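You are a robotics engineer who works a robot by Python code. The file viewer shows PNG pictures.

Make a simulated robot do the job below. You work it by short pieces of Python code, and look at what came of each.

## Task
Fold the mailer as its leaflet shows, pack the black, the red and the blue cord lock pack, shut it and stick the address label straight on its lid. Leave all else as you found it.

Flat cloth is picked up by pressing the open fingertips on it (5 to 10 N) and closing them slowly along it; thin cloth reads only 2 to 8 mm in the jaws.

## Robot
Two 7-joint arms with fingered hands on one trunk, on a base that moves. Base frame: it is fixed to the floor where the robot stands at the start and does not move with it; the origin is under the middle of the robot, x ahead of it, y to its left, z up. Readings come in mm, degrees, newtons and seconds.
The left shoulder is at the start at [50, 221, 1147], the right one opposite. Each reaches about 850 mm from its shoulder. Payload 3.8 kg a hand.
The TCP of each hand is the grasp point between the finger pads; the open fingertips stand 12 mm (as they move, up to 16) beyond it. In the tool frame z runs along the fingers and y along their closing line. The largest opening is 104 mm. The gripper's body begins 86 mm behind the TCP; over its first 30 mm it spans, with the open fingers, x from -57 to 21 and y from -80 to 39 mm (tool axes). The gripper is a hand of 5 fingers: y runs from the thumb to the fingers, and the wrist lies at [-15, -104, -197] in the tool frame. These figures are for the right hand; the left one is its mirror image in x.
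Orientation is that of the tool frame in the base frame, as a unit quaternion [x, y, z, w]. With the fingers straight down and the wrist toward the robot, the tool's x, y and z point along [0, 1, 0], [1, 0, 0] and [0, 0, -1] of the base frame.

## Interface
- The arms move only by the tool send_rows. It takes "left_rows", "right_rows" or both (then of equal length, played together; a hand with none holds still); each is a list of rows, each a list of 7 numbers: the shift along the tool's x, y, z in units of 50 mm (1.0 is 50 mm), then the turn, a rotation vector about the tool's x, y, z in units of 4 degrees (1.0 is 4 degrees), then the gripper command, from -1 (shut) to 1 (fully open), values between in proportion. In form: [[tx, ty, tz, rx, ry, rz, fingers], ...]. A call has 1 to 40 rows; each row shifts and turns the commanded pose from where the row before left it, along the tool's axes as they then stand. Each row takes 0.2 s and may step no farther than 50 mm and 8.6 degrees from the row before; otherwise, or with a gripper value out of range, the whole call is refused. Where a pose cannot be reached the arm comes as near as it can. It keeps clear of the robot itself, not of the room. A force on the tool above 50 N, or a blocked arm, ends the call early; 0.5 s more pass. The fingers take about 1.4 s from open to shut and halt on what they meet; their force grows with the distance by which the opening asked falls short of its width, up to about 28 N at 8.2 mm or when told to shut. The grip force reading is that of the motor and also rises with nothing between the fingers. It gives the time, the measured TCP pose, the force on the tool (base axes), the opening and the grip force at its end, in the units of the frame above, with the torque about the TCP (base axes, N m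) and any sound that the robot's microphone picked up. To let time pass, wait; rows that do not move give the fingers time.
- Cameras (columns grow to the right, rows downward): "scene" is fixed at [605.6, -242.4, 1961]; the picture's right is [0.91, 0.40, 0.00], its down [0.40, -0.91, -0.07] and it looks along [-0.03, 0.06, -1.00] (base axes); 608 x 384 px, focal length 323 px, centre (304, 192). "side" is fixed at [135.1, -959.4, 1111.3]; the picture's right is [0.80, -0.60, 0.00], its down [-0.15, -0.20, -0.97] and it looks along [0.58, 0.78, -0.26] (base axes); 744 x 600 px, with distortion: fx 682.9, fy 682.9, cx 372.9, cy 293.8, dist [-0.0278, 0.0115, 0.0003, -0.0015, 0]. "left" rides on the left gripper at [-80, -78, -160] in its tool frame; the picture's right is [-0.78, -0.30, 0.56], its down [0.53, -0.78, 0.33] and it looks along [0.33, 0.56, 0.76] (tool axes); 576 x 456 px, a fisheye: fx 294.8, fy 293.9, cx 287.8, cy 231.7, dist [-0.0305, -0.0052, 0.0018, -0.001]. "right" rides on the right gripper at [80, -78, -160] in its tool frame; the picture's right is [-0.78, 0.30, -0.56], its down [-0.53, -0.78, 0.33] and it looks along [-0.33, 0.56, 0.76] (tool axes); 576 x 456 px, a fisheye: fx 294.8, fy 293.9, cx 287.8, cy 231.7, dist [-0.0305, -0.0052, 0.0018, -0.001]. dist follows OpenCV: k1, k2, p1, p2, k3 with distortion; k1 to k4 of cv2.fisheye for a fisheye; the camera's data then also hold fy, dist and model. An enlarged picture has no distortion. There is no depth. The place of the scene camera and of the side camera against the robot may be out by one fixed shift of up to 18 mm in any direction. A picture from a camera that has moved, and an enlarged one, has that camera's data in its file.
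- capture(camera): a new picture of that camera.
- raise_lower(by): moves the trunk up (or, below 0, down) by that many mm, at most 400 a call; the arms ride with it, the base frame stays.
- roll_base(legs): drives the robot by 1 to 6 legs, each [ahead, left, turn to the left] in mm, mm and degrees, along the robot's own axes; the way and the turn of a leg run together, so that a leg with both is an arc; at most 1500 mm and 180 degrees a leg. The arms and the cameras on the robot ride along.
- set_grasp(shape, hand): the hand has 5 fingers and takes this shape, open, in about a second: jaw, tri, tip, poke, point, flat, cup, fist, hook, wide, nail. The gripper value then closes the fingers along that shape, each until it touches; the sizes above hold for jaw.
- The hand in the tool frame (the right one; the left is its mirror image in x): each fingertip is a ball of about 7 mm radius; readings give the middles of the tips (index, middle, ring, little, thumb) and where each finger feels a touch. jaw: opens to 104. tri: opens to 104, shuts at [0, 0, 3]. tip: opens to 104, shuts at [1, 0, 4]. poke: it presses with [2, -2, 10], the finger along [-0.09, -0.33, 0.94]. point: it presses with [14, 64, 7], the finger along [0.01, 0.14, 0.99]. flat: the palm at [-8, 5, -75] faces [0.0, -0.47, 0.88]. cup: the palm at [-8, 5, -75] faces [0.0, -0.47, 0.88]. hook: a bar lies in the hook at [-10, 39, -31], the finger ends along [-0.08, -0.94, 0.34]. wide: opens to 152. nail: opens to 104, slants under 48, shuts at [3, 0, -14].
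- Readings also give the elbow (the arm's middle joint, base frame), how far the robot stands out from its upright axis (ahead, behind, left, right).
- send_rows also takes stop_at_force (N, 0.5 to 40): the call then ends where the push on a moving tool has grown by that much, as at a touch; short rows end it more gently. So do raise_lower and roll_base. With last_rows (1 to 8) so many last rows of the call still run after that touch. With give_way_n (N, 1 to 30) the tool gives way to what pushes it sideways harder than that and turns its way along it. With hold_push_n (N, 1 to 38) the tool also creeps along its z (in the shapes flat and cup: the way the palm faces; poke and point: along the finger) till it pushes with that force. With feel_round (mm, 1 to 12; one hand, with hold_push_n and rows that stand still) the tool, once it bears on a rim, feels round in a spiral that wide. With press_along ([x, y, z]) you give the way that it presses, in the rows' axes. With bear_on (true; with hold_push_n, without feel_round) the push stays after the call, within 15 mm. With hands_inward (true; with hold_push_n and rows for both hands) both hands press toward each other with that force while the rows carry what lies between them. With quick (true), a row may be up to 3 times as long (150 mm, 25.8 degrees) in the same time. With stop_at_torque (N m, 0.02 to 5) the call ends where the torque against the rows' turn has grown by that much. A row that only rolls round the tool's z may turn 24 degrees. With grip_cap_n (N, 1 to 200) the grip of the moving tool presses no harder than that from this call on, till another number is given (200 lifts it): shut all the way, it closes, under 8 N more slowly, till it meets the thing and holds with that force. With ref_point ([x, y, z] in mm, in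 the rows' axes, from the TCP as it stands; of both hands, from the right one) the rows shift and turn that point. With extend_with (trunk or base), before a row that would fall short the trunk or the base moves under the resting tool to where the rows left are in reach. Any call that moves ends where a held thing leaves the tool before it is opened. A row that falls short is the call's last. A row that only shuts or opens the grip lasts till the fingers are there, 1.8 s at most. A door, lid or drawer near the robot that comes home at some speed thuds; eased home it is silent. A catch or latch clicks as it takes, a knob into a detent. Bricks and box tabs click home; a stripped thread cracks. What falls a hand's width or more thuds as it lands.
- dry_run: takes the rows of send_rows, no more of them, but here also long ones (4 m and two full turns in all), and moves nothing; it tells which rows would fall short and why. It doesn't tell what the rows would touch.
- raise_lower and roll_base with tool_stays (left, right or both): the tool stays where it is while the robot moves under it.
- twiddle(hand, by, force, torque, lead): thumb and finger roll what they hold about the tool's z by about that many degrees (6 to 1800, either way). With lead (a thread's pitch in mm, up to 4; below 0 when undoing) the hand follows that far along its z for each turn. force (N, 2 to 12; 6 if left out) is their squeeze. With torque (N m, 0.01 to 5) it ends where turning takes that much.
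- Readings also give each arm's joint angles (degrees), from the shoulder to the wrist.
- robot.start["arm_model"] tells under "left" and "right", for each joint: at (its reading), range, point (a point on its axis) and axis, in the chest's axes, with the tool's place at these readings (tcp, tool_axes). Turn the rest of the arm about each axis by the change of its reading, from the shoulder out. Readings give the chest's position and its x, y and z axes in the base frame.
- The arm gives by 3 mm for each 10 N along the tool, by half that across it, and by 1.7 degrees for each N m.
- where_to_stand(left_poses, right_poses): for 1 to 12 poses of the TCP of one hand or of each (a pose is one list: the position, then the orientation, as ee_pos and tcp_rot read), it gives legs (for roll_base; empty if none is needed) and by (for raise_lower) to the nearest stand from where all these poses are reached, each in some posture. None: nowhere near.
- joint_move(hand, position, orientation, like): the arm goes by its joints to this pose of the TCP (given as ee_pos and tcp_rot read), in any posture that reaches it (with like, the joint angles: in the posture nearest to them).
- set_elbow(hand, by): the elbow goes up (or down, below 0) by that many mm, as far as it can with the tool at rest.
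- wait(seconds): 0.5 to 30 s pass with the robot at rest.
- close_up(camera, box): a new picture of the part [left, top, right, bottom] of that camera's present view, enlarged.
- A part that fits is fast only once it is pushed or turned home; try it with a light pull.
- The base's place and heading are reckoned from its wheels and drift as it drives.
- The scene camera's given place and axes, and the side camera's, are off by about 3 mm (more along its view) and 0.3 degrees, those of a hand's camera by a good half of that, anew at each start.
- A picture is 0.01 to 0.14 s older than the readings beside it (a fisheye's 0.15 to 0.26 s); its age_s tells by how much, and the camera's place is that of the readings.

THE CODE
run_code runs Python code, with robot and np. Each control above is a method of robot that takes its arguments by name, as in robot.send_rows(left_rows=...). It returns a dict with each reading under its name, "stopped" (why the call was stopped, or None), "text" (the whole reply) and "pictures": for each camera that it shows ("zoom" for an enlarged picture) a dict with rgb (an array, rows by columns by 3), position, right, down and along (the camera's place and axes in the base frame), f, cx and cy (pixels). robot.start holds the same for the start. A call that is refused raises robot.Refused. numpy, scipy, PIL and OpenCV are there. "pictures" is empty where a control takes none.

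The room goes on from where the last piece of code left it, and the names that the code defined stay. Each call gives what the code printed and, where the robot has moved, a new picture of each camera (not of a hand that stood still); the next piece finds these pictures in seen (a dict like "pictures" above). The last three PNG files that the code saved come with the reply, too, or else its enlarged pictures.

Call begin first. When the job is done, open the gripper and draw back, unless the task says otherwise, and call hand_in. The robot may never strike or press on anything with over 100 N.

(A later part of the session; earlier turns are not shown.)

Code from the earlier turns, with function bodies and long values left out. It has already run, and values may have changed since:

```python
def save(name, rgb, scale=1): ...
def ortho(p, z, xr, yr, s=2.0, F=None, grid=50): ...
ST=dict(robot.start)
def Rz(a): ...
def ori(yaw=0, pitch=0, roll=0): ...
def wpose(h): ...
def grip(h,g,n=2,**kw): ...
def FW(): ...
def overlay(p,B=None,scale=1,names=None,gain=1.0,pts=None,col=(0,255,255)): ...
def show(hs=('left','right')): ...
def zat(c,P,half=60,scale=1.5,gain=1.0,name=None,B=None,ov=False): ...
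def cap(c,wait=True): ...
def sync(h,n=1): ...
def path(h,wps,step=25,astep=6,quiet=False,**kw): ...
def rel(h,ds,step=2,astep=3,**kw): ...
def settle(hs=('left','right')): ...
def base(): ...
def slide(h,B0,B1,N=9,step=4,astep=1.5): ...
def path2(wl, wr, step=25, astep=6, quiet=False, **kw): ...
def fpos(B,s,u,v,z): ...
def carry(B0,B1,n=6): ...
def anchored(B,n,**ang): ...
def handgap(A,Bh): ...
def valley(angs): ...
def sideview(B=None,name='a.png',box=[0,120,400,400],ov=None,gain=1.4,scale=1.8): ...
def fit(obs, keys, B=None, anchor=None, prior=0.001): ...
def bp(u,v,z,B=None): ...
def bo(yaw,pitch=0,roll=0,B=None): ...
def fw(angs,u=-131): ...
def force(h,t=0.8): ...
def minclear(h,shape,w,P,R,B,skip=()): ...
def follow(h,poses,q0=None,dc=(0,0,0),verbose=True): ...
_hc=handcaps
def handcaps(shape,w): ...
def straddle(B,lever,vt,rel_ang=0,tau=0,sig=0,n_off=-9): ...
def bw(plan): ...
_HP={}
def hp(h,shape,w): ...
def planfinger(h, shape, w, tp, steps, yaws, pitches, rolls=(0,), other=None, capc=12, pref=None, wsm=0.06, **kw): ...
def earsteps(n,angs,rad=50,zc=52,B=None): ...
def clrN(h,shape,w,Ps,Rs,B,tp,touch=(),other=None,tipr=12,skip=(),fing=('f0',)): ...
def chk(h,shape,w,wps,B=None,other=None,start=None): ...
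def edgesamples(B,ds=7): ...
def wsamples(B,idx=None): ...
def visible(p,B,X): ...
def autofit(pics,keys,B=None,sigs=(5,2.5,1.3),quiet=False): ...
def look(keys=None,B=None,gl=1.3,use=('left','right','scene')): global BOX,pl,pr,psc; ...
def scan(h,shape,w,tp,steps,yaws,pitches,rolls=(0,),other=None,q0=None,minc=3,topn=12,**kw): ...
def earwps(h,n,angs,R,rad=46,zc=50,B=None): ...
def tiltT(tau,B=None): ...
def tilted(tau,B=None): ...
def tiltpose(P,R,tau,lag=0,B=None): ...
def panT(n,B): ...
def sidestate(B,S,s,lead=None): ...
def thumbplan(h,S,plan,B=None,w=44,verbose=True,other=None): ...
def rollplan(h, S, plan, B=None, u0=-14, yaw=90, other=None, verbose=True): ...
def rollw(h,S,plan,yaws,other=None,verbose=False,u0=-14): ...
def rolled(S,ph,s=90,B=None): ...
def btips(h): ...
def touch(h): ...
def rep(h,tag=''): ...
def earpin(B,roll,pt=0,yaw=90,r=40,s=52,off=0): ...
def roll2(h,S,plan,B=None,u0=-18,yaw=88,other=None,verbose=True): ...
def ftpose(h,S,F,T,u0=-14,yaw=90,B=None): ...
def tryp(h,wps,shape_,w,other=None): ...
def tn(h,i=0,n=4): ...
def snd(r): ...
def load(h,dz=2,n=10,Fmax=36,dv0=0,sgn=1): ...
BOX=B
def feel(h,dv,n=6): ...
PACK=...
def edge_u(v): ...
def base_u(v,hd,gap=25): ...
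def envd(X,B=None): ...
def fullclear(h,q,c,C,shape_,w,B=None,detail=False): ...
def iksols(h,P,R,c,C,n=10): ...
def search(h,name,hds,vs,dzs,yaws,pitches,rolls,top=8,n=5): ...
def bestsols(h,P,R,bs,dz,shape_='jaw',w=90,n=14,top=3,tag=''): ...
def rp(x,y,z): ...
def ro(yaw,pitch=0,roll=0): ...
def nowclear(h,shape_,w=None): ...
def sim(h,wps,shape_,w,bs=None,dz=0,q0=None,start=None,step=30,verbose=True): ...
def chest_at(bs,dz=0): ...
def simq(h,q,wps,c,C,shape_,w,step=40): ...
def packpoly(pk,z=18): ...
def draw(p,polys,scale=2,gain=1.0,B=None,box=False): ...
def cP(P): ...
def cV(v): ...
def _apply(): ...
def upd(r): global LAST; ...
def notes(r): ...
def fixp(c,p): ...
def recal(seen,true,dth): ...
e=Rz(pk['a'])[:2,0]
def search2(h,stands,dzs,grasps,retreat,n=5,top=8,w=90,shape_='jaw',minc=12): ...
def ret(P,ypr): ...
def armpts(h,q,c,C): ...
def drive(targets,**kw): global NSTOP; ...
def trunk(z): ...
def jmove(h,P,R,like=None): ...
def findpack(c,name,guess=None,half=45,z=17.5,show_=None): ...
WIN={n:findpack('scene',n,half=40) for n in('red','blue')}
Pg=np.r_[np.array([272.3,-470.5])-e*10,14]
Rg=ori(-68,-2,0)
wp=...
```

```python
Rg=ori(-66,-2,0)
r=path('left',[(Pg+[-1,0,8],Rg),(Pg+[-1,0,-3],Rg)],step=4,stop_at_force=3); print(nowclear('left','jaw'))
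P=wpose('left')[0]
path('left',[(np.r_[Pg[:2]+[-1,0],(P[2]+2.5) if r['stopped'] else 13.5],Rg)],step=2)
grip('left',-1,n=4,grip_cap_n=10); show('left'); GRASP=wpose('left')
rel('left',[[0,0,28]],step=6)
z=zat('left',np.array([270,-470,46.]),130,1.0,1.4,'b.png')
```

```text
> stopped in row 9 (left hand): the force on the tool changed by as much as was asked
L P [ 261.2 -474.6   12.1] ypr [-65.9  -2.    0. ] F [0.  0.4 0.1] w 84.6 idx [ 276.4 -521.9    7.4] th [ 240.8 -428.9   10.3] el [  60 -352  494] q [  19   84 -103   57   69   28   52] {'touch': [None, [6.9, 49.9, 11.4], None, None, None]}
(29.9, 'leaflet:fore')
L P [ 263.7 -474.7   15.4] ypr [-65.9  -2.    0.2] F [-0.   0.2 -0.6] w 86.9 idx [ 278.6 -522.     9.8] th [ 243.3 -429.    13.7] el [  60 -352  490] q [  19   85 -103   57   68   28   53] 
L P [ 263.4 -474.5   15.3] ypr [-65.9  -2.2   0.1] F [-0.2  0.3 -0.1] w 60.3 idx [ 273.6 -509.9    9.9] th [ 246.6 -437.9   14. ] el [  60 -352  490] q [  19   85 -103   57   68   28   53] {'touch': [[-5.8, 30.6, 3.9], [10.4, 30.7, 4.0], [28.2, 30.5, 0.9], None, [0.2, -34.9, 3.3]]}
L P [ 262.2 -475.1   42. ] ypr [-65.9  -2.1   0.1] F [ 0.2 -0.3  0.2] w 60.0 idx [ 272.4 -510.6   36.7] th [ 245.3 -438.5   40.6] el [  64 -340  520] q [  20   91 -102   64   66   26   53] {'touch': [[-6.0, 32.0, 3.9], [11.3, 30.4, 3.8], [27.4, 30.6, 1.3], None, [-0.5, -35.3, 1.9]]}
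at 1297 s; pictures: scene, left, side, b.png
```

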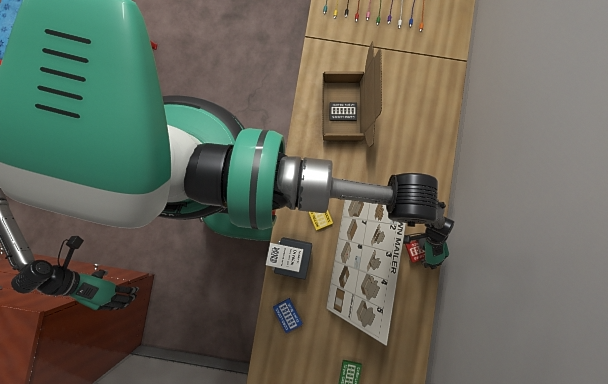

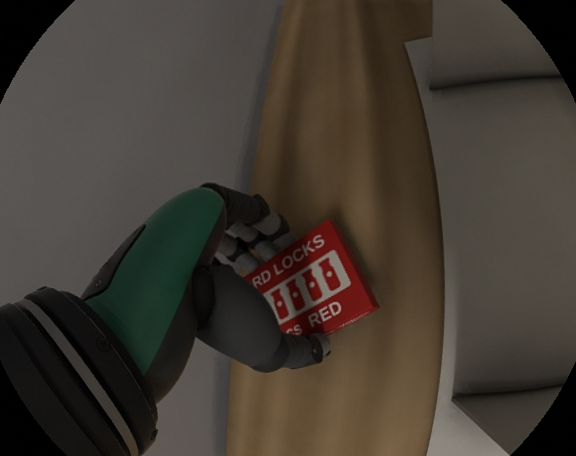

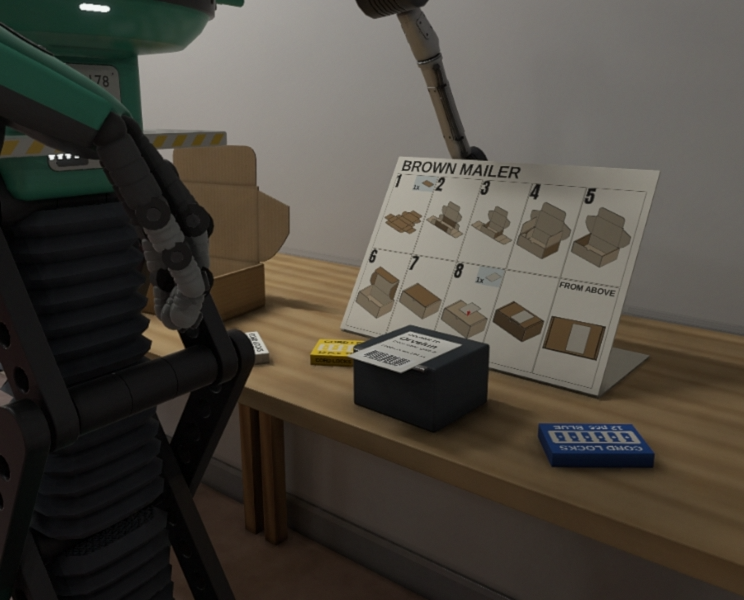

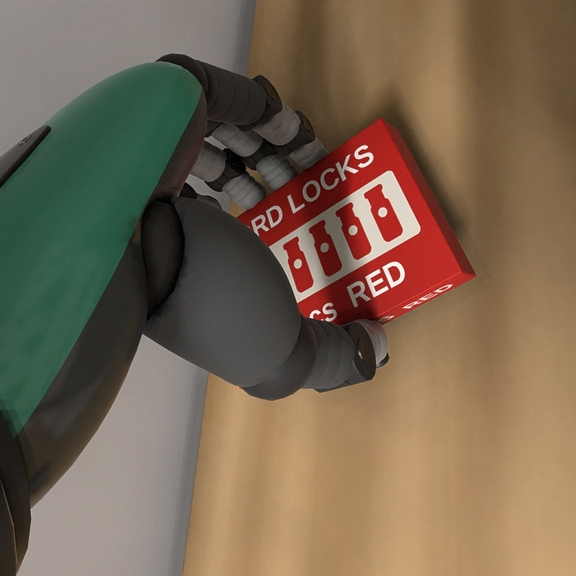

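```python
for w_ in [(Pg+[8,15,60],ori(-85,5,0)),(Pg+[8,22,120],ori(-87,7,0)),(Pg+[8,30,190],ori(-88,10,0)),(Pg+[3,30,260],ori(-88,18,0)),(Pg+[-3,30,305],ori(-88,22,0))]:
    path('left',[w_],step=12,astep=4,quiet=True); cl=nowclear('left','jaw'); print(cl,np.round(ST['left_joint angles']))
trunk(590); show('left')
for bs in [(-530,-60,-45),(-540,0,-60),(-530,20,-20)]:
    print(bs)
    q=sim('left',[(np.array([-110,140,345.]),bo(-80,20,0)),(bp(-25,20,250),bo(-90,5,0))],'jaw',62,bs=bs)
    q=sim('left',[(bp(-10,0,120),bo(-90,-2,0)),(bp(-3,0,34),bo(-90,-2,0))],'jaw',62,bs=bs,dz=-50,q0=q)
```

```text
(30.0, 'wall:wristA') [  15.   89. -106.   54.   61.   51.   48.]
(24.9, 'wall:wristA') [  15.   99. -104.   63.   58.   53.   48.]
(25.2, 'wall:wristA') [  15.  110. -103.   71.   56.   58.   48.]
(30.7, 'wall:wristA') [  17.  119. -105.   77.   59.   65.   46.]
(40.0, 'wall:wristA') [  20.  126. -105.   82.   58.   67.   48.]
(array([-451.1, -321.6]), -90.2, array([-447., -295.,  591.])) [-441.0, 15.0]
L P [ 261.5 -444.3  362.3] ypr [-88.   21.7   0. ] F [-1.   0.5 -0.2] w 60.3 idx [ 257.5 -480.   372.1] th [ 259.9 -408.8  344.8] el [  26 -261  724] q [  27  127 -106   81   51   63   50] {'touch': [[-6.0, 31.3, 4.4], [10.7, 31.3, 3.7], [27.3, 30.7, 1.4], None, [-0.2, -34.8, 2.4]]}
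(-530, -60, -45)
[-110.  140.  345.] (105.2, 'box:f2') err 0.0 mg 5 [  5 142 -89 128  52  60  18] el [-240.  248.  804.]
[-85.  23. 250.] (54.1, 'box:f3') err 0.0 mg 7 [  6 121 -61 127  34  17  37] el [-183.  277.  722.]
[-68.   5. 120.] (25.7, 'box:wristA') err 0.0 mg 20 [-18 108 -38 117  22   6  49] el [-134.  256.  604.]
[-61.   6.  34.] (1.6, 'box:wristA') err 12.4 mg 3 [-63  99   2 105  48   5  17] el [-124.  254.  535.]
(-540, 0, -60)
[-110.  140.  345.] (88.3, 'box:f1') err 0.0 mg 6 [ -11  141 -100  134   68   77    3] el [-149.  175.  798.]
[-85.  23. 250.] (54.1, 'box:f3') err 0.0 mg 5 [  8 128 -75 132  70  23   7] el [-138.  242.  747.]
[-68.   5. 120.] (25.6, 'box:wristA') err 0.0 mg 15 [ 18 109 -78 121  81   5  -8] el [-104.  257.  609.]
[-61.   6.  34.] (-2.1, 'box:wristA') err 0.0 mg 27 [ 12  94 -77 106  85   8 -16] el [-85. 241. 533.]
(-530, 20, -20)
[-110.  140.  345.] (110.4, 'box:f2') err 0.0 mg 11 [  6 112 -36 127   2  22  75] el [-341.  481.  687.]
[-85.  23. 250.] (54.1, 'box:f3') err 0.0 mg 7 [-59 135  23 110   3  11  85] el [-193.  342.  677.]
[-68.   5. 120.] (39.5, 'box:palm') err 43.4 mg 3 [-63 144  20 108  41   5  50] el [-173.  299.  623.]
[-61.   6.  34.] (16.8, 'box:palm') err 123.1 mg 3 [-63 144   8 107  89  16  13] el [-174.  305.  620.]
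at 1307 s; pictures: scene, right, left, side
```

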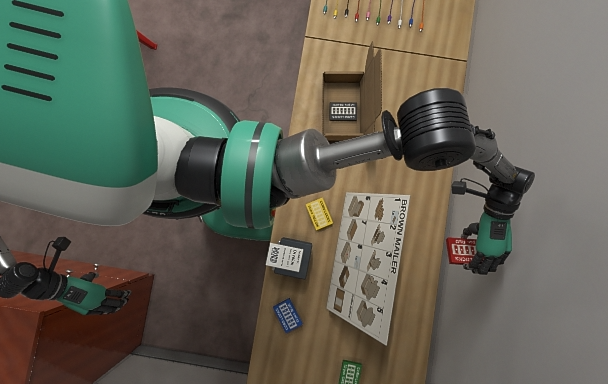

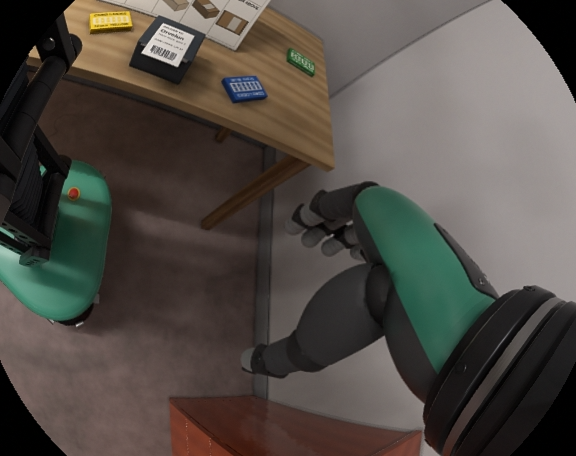

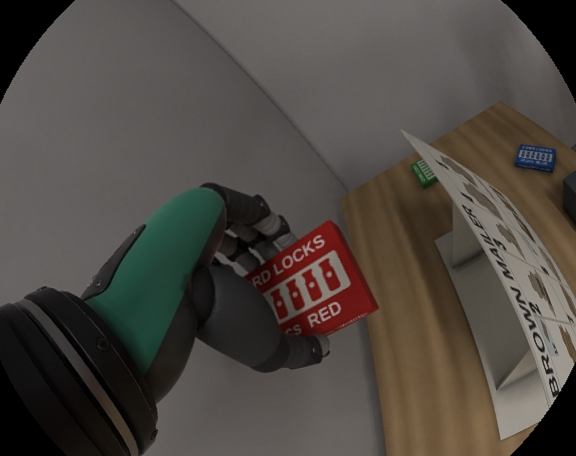

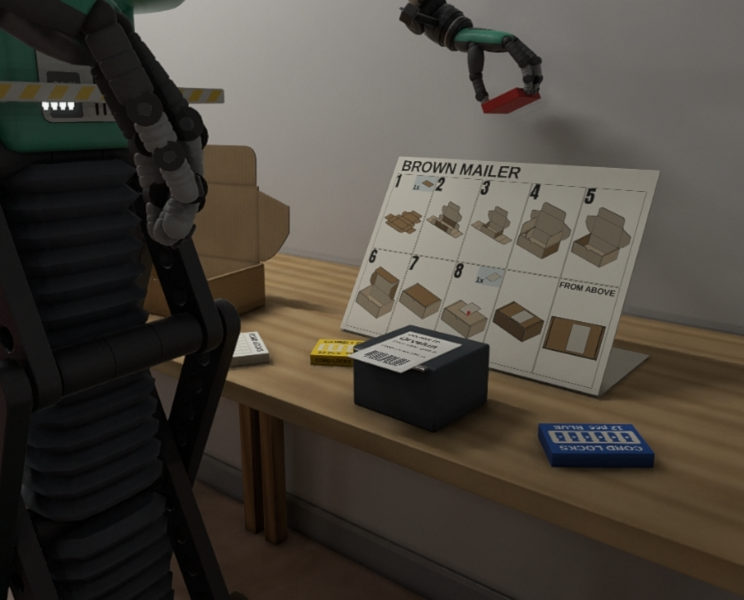

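```python
_hc0=globals().get('_hc0',_hc)
def _hc(shape,w):
    return [('wristA',(-35,-104,-197),(5,-104,-197),28) if c[0]=='wristA' else c for c in _hc0(shape,w)]
_HP.clear()
for bs in [(-640,110,-90),(-680,130,-90),(-640,170,-90)]:
    print(bs)
    q=sim('left',[(bp(-30,10,345),bo(-90,18,0)),(bp(-25,10,250),bo(-90,5,-3))],'jaw',62,bs=bs)
    q=sim('left',[(bp(-10,0,120),bo(-90,-2,-3)),(bp(-3,0,34),bo(-90,-2,-3))],'jaw',62,bs=bs,dz=-50,q0=q)
qb=sim('left',[(bp(-10,0,120),bo(-90,-2,-3)),(bp(-25,10,300),bo(-90,10,0))],'jaw',62,bs=(-680,130,-90),dz=-50,q0=q,verbose=False)
pk=PACK['blue']; e=Rz(34.5-90)[:2,0]
for bs in [(-640,-520,-90),(-680,-560,-90)]:
    print(bs)
    sim('left',[(np.r_[pk['c'],250],ori(-130,5,0)),(np.r_[pk['c'],120],ori(-145.5,-2,0)),(np.r_[pk['c'],14],ori(-145.5,-2,0))],'jaw',84,bs=bs,dz=-50,q0=qb)
```

```text
(-640, 110, -90)
[-89.  13. 345.] (50.9, 'box:t') err 0.0 mg 7 [  -7  140 -100  123   81   70   18] el [-208.   84.  795.]
[-84.  13. 250.] (51.7, 'box:f3') err 0.0 mg 10 [ -8 128 -91 116  82  53  20] el [-171.   81.  746.]
[-68.   5. 120.] (24.0, 'box:palm') err 0.0 mg 23 [ -7 115 -86 104  81  40  22] el [-142.   84.  636.]
[-61.   6.  34.] (7.3, 'box:wristA') err 0.0 mg 38 [ -8  98 -83  89  81  38  20] el [-126.   94.  553.]
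(-680, 130, -90)
[-89.  13. 345.] (54.2, 'box:t') err 0.0 mg 9 [  1 138 -99 115  77  63  26] el [-243.  132.  790.]
[-84.  13. 250.] (51.7, 'box:f3') err 0.0 mg 12 [ -5 126 -90 107  76  49  30] el [-205.  110.  737.]
[-68.   5. 120.] (24.0, 'box:palm') err 0.0 mg 26 [ -6 113 -83  95  71  38  34] el [-178.  106.  624.]
[-61.   6.  34.] (7.3, 'box:wristA') err 0.0 mg 40 [ -7  96 -80  80  70  36  33] el [-165.  115.  541.]
(-640, 170, -90)
[-89.  13. 345.] (50.6, 'box:t') err 0.0 mg 5 [  4 142 -93 125  81  54  22] el [-218.  181.  804.]
[-84.  13. 250.] (51.7, 'box:f3') err 0.0 mg 8 [  2 128 -86 116  79  38  24] el [-171.  166.  749.]
[-68.   5. 120.] (24.0, 'box:palm') err 0.0 mg 23 [  0 114 -81 104  76  28  27] el [-141.  154.  633.]
[-61.   6.  34.] (7.3, 'box:wristA') err 0.0 mg 38 [ -3  97 -78  89  77  28  24] el [-126.  153.  550.]
(-640, -520, -90)
[-173. -750.  250.] (131.8, 'leaflet:f3') err 0.0 mg 5 [  9 131 -69 117  25  39  47] el [-182. -516.  713.]
[-173. -750.  120.] (95.3, 'disp:t') err 0.0 mg 21 [ -1 108 -59 102  -3  32  53] el [-133. -547.  604.]
[-173. -750.   14.] (69.4, 'disp:cam') err 0.0 mg 45 [ -1  87 -58  84 -16  32  56] el [-129. -545.  497.]
(-680, -560, -90)
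[-173. -750.  250.] (160.7, 'leaflet:f3') err 0.0 mg 6 [  6 132 -76 111  28  48  39] el [-224. -561.  716.]
[-173. -750.  120.] (95.3, 'disp:t') err 0.0 mg 20 [  1 109 -68  97   6  39  42] el [-174. -581.  611.]
[-173. -750.   14.] (69.4, 'disp:cam') err 0.0 mg 43 [ -1  89 -65  79  -3  38  43] el [-168. -582.  507.]
at 1307 s; pictures: none, as the robot has not moved
```

```python
drive([(-670,-322,None),(-670,100,None)])
path('left',[(bp(-40,0,350),bo(-90,18,0))],step=15)
pl=cap('left'); Bl=autofit([pl],['x','y','th'],BOX,sigs=(9,5,2.5,1.3)); save('a.png',overlay(pl,Bl,scale=2,gain=1.4))
```

```text
(array([-658.4,  101.9]), -91.6, array([-659.,  132.,  592.]))
L P [-96.   -0.6 348.8] ypr [-84.2  17.9   0.1] F [-0.3  0.1 -0.3] w 60.1 idx [-97.6 -37.1 356.3] th [-100.    35.8  333.7] el [-247  163  801] q [  20  145 -109  121   64   54   27] {'touch': [[-6.1, 31.2, 3.9], [10.9, 30.9, 3.6], [27.5, 31.0, 0.0], None, [-0.3, -35.6, 2.5]]}
{'x': -57.2, 'y': 0.3, 'th': 4.9}
at 1315 s; pictures: scene, right, left, side, a.png
```

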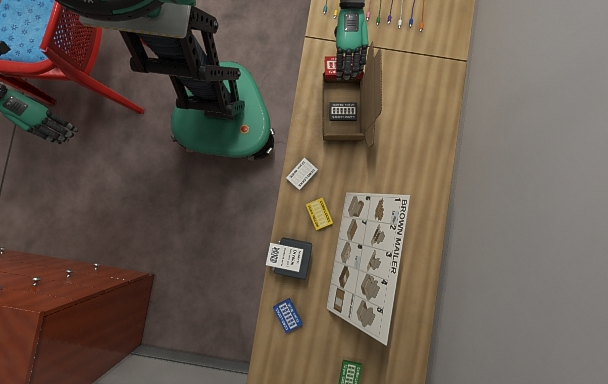

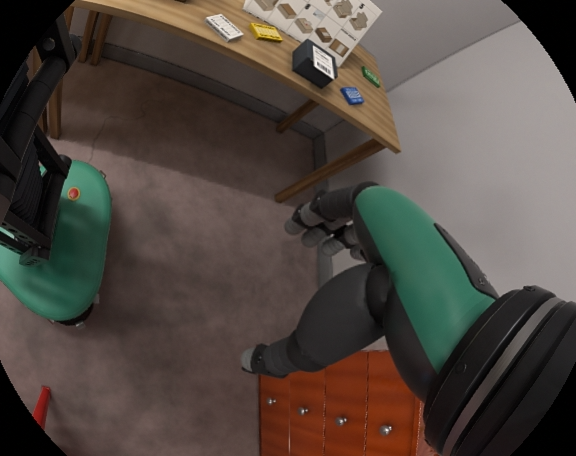

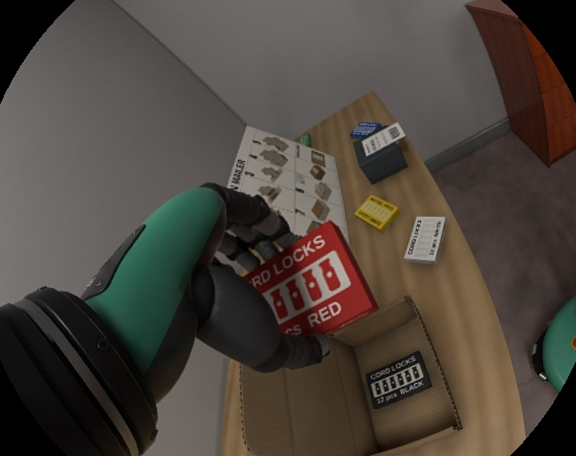

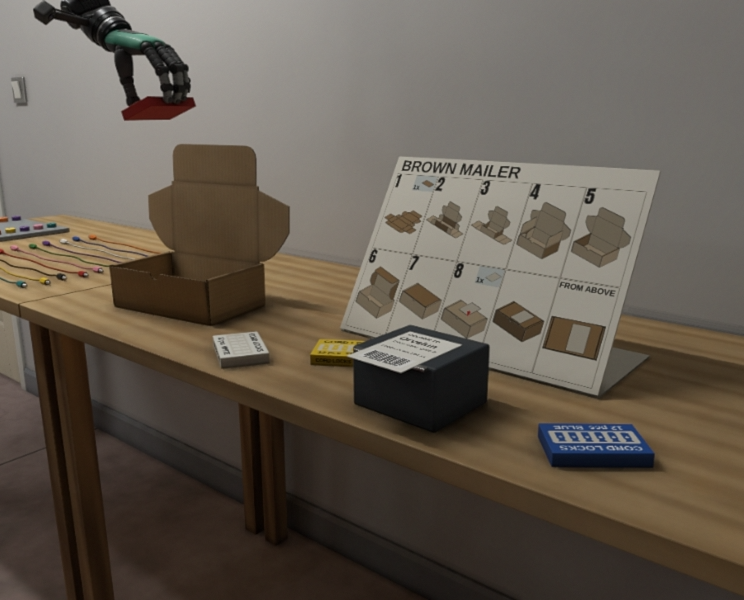

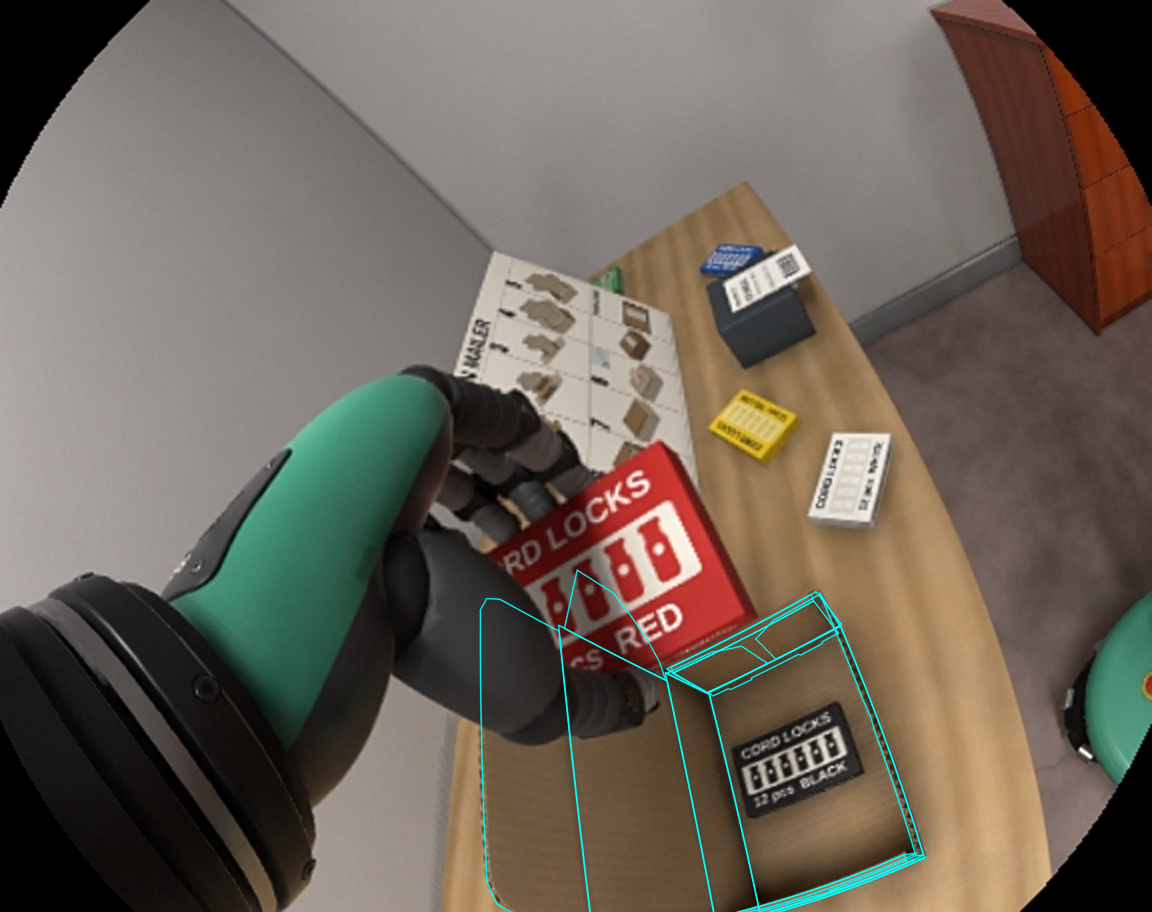

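```python
BOX.update(x=-58.5,y=8.0,th=5.9)
recal([-57.2,0.3],[-58.5,8.0],1.0)
PACK['black']=dict(c=bp(5,-4,0)[:2],a=6.0)
k_,ak=findpack('left','black',None,60,z=20.5); ks,_=findpack('scene','black',None,36,z=20.5)
print((np.r_[k_,0]-[BOX['x'],BOX['y'],0])@Rz(BOX['th']))
path('left',[(bp(-28,0,250),bo(-90,6,-2))],step=15); 
trunk(545)
path('left',[(bp(-14,0,115),bo(-90,-2,-2))],step=12); print(nowclear('left','jaw'))
pl=cap('left'); Bl=autofit([pl],['x','y','th'],BOX); save('a.png',overlay(pl,Bl,scale=2,gain=1.4))
```

```text
corr {'th': 0.55, 't': array([ 2.42, -8.76,  0.  ])} (array([-661.3,   99.1]), -90.6, array([-662.,  129.,  592.]))
left black [-53.6   1.7] 6.0 win 87.7 26.4
scene black [-61.6  53.3] -0.9 win 130.1 53.0
[ 4.22 -6.75  0.  ]
L P [-86.5   5.8 249.6] ypr [-83.9   6.   -2.2] F [ 0.5  0.5 -0.7] w 60.1 idx [-87.8 -31.5 249.7] th [-91.2  44.4 242.4] el [-193  128  741] q [  14  128 -104  112   69   44   26] {'touch': [[-5.7, 31.1, 5.1], [10.9, 30.9, 3.4], [26.2, 31.2, 0.7], None, [0.1, -35.0, 3.0]]}
(array([-661.4,   99.1]), -90.6, array([-662.,  126.,  544.])) [-394.0, 62.0]
L P [-72.8   7.9 112.2] ypr [-83.8  -1.7  -2. ] F [ 1.1  0.1 -0.1] w 60.1 idx [-74.2 -29.  107.3] th [-77.3  48.2 110.6] el [-159  110  626] q [  17  113 -105  100   70   35   25] {'touch': [[-6.0, 30.4, 4.2], [11.6, 31.2, 4.0], [28.2, 30.6, 0.6], None, [-0.5, -35.1, 3.1]]}
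(27.9, 'box:palm')
{'x': -57.5, 'y': 7.9, 'th': 6.3}
at 1322 s; pictures: scene, right, left, side, a.png
```

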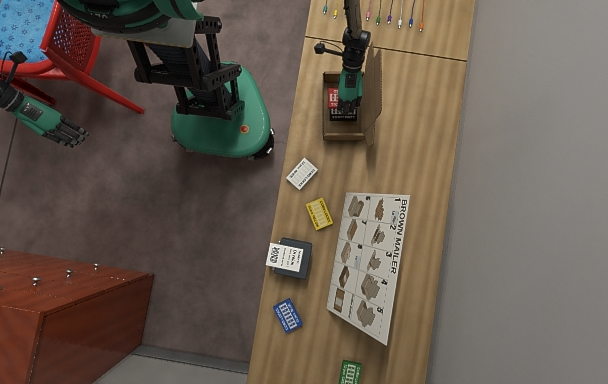

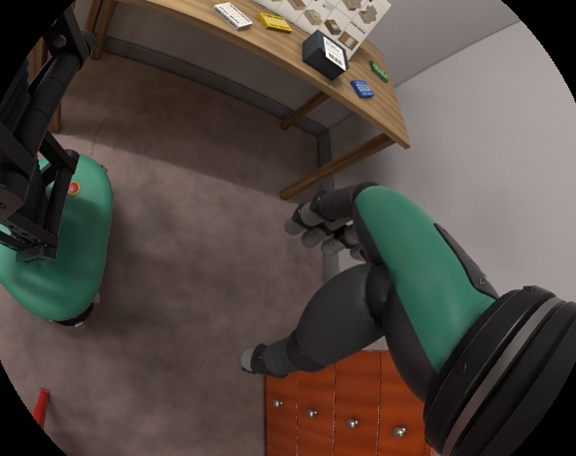

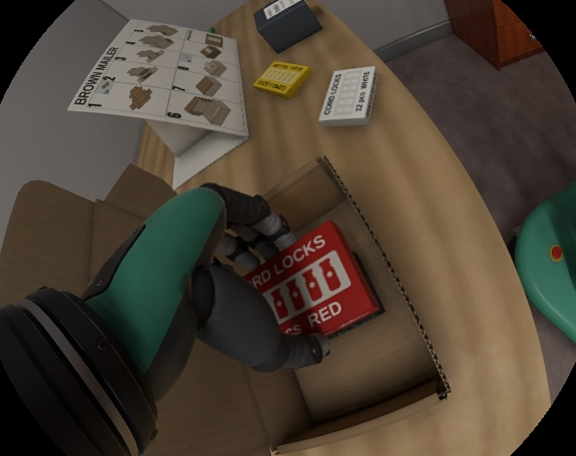

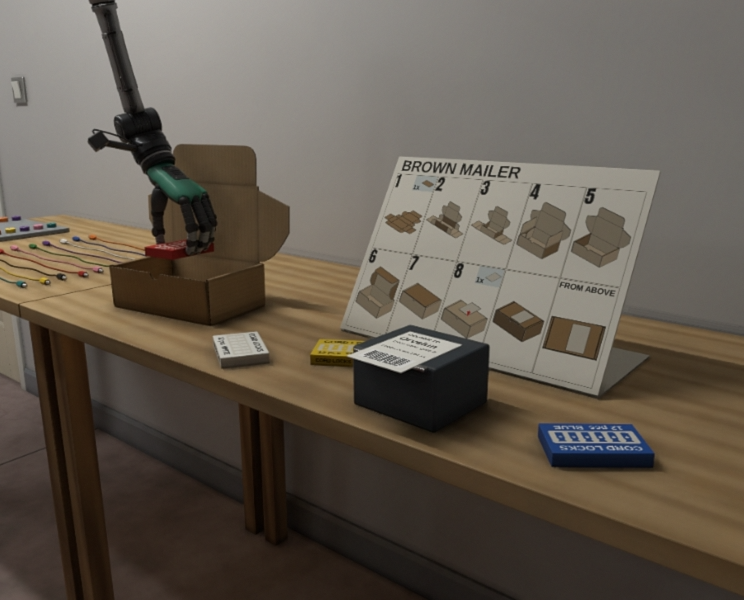

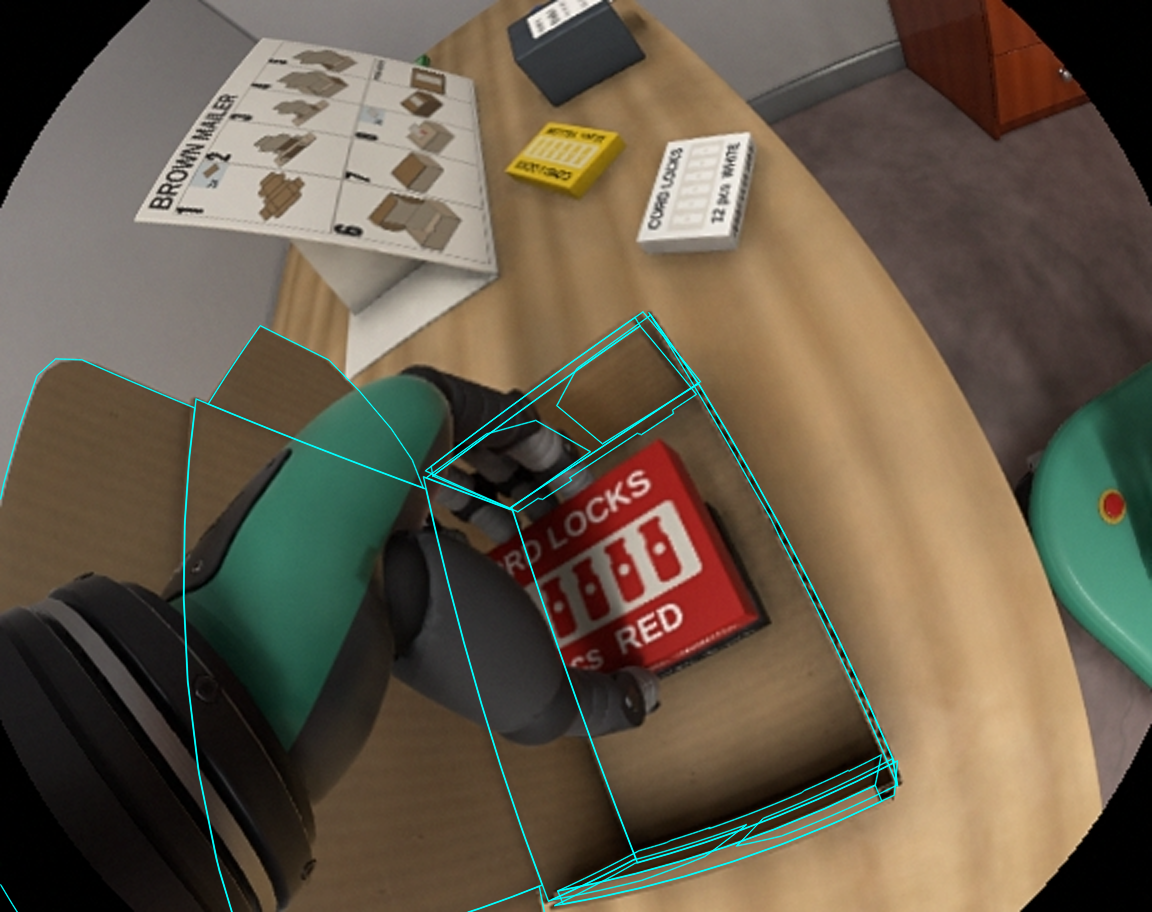

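```python
Rb=bo(-90,-2,-1)
path('left',[(bp(-6,-8,50),Rb)],step=10); print(nowclear('left','jaw'))
r=path('left',[(bp(-4,-8,30),Rb)],step=2,stop_at_force=2.5)
grip('left',86/52-1,n=3); show('left')
settle(('left',)); rel('left',[[0,0,8]],step=3,quiet=True)
path('left',[(bp(-14,-8,125),Rb),(bp(-45,0,230),bo(-90,6,-2))],step=15)
trunk(590)
path('left',[(bp(-80,0,300),bo(-100,12,0))],step=15); print(nowclear('left','jaw'))
```

```text
L P [-63.4  -1.9  48.4] ypr [-84.   -2.1  -0.7] F [-0.4  0.7 -1.2] w 60.1 idx [-64.8 -38.7  43.1] th [-67.7  38.5  47.1] el [-149   99  564] q [  19  101 -108   89   76   36   21] {'touch': [[-5.9, 30.7, 3.1], [10.4, 31.0, 4.0], [26.8, 31.1, 0.0], None, [0.0, -35.0, 2.8]]}
(18.5, 'box:wristA')
  > stopped in row 10 (left hand): the force on the tool changed by as much as was asked
L P [-61.8   0.2  35. ] ypr [-84.   -2.   -0.6] F [-0.6 -0.6  1.1] w 59.9 idx [-63.2 -36.7  29.8] th [-66.2  40.5  33.6] el [-149   92  552] q [  18   98 -108   86   78   36   21] {'touch': [[-5.7, 30.6, 4.1], [11.3, 30.5, 4.4], [26.9, 31.0, 0.5], None, [0.1, -33.8, 2.8]]}
L P [-61.8   0.7  34.7] ypr [-84.   -2.2  -0.7] F [-0.4 -0.1  0.5] w 87.8 idx [-62.6 -49.2  28.3] th [-67.3  52.6  34.3] el [-149   92  552] q [  18   98 -108   86   77   36   21] 
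L P [-102.     4.7  230.8] ypr [-84.3   6.4  -2.1] F [0.2 0.7 0.1] w 88.0 idx [-102.9  -45.7  232.1] th [-107.4   55.7  221.9] el [-211  134  719] q [  15  135 -104  117   66   44   27] 
(array([-661.4,   99.1]), -90.6, array([-662.,  129.,  592.])) [-440.0, 16.0]
L P [-139.2    0.1  298.3] ypr [-94.2  11.8  -0.1] F [ 0.2 -0.7 -0.3] w 88.0 idx [-148.8  -49.   304.1] th [-135.4   50.2  284.5] el [-230  155  780] q [  19  139 -107  122   58   48   21] 
(127.3, 'box:f3')
at 1336 s; pictures: scene, right, left, side
```

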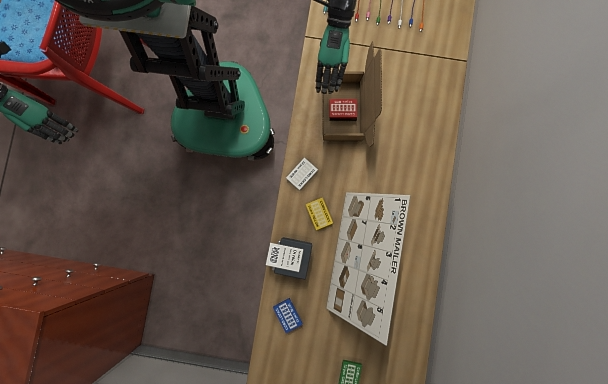

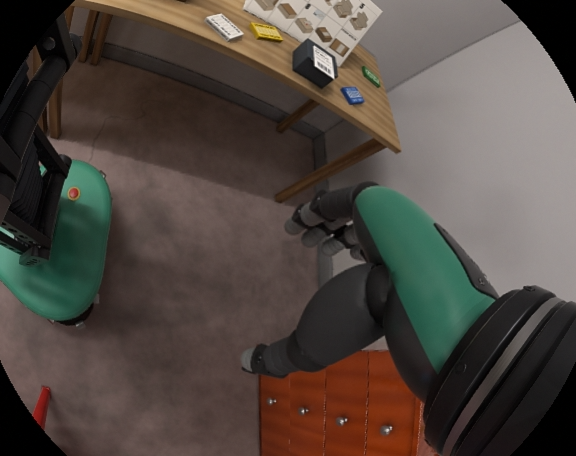

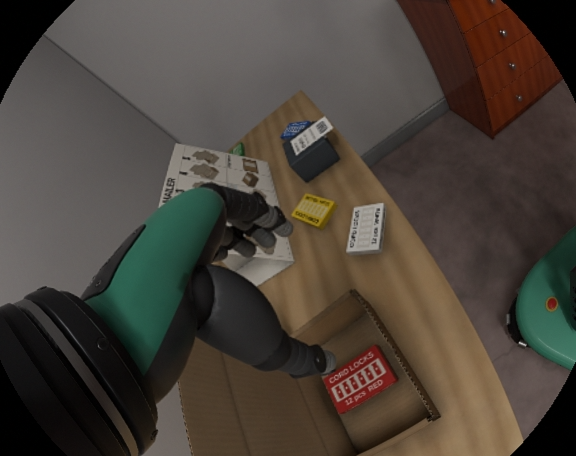

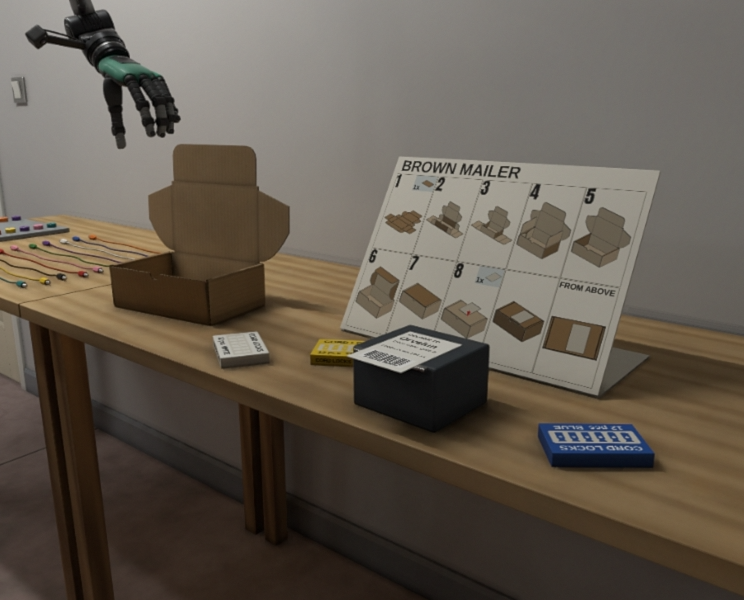

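```python
drive([(-625,-500,None)])
pk=PACK['blue']
sim('left',[(np.r_[pk['c'],230],ori(-135,5,0)),(np.r_[pk['c'],120],ori(-145.5,-2,0)),(np.r_[pk['c'],14],ori(-145.5,-2,0))],'jaw',84)
path('left',[(np.r_[pk['c']+[20,50],250],ori(-120,8,0))],step=20,astep=5)
b_,ab=findpack('left','blue',None,80,show_='b.png'); findpack('scene','blue',None,40)
```

```text
(array([-629.3, -500. ]), -90.8, array([-630., -471.,  591.]))
[-173. -750.  230.] (153.3, 'disp:t') err 0.0 mg 12 [ -3 119 -61 109  27  36  39] el [-142. -538.  709.]
[-173. -750.  120.] (95.3, 'disp:t') err 0.0 mg 33 [-12  97 -47  94 -10  30  57] el [-117. -540.  602.]
[-173. -750.   14.] (69.4, 'disp:cam') err 0.0 mg 54 [ -2  74 -52  73 -28  34  62] el [-135. -531.  488.]
L P [-153.  -699.   250.6] ypr [-120.     8.1   -0.1] F [ 0.1 -0.3  0.4] w 88.0 idx [-183.  -739.4  253.2] th [-127.5 -654.9  240.1] el [-153 -499  735] q [ 10 126 -82 116  44  38  27] 
left blue [-160.7 -751.7] -55.1 win 87.8 26.5
scene blue [-151.3 -817.7] -11.0 win 92.8 62.9
at 1343 s; pictures: scene, right, left, side, b.png
```

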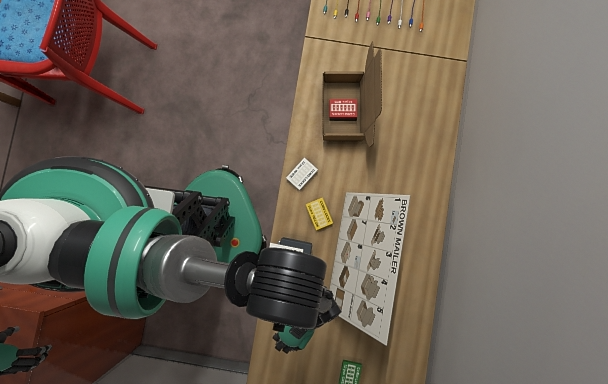

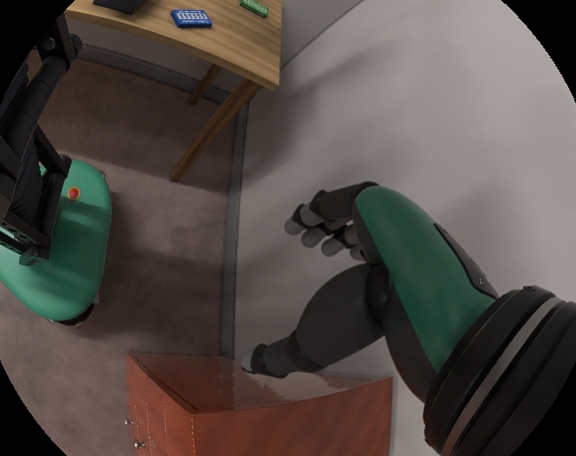

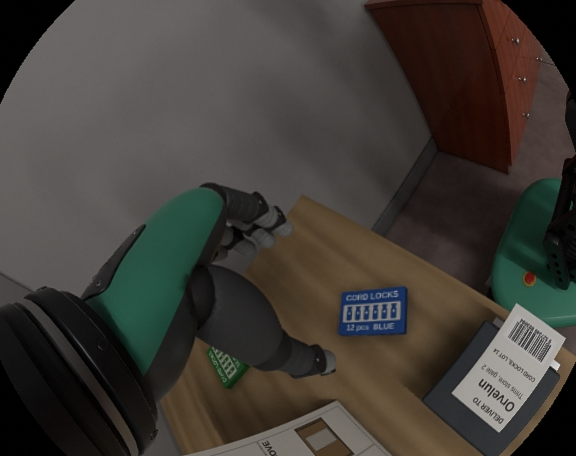

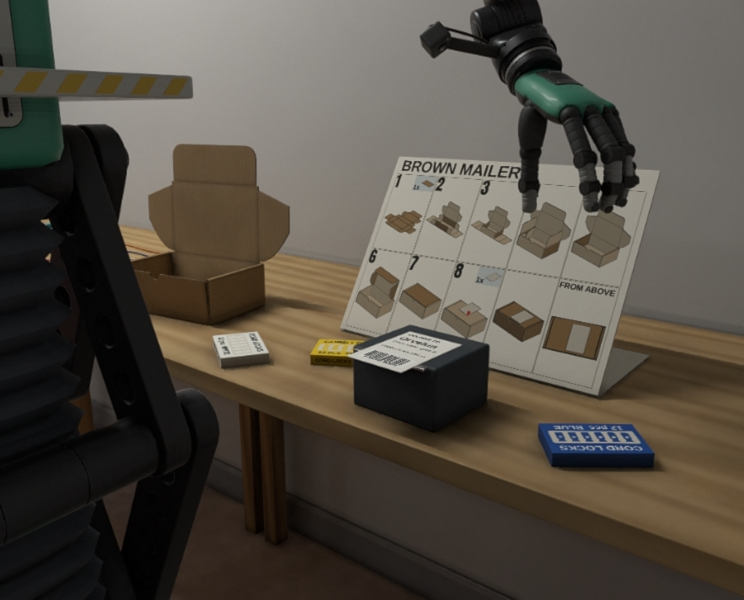

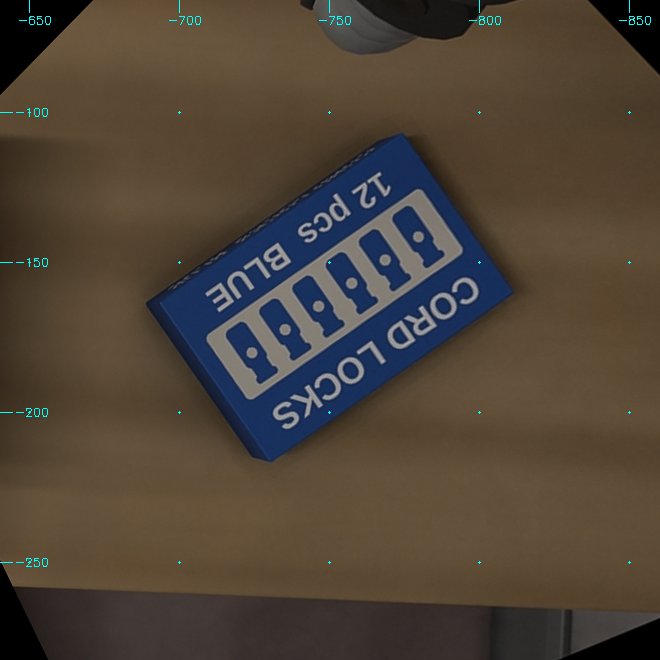

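```python
recal(b_,WIN['blue'][0],-0.7)
zl1=zat('left',np.array([-185,-555,82.]),95,1.5,1.5,'a.png')
ex=np.array([np.cos(np.radians(-55.7)),np.sin(np.radians(-55.7))]); Pg=np.r_[pk['c']-10*ex,14]; Rg=ori(-145.7,-2,0)
trunk(548)
path('left',[(Pg+[0,0,120],Rg,86/52-1)],step=15,astep=5)
b_,ab=findpack('left','blue',None,100)
path('left',[(Pg+[0,0,28],Rg)],step=12); print(nowclear('left','jaw'))
z=zat('left',np.r_[pk['c'],17.5],130); save('b.png',ortho(z,17.5,(-270,-70),(-850,-650),3.5,F=FW()))
```

```text
corr {'th': -0.1499999999999999, 't': array([-1.77, -1.41,  0.  ])} (array([-637.2, -491.9]), -91.5, array([-636., -465.,  591.]))
(array([-637.2, -491.9]), -91.5, array([-637., -468.,  547.])) [-397.0, 59.0]
L P [-177.4 -740.8  134.3] ypr [-145.7   -2.     0.1] F [ 0.5 -0.6 -0.5] w 88.0 idx [-221.7 -763.9  128.1] th [-134.3 -711.5  132.9] el [-138 -559  629] q [-13 112 -51 103  11  32  45] 
left blue [-170.7 -750.3] -55.9 win 87.6 26.4
L P [-179.5 -741.2   41.4] ypr [-145.7   -1.9   -0.1] F [-0.   0.3  0.3] w 88.0 idx [-223.8 -764.3   35.2] th [-136.4 -711.9   39.9] el [-126 -535  526] q [-24  91 -36  89 -12  30  56] 
(79.3, 'disp:t')
at 1350 s; pictures: scene, right, left, side, a.png, b.png
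```

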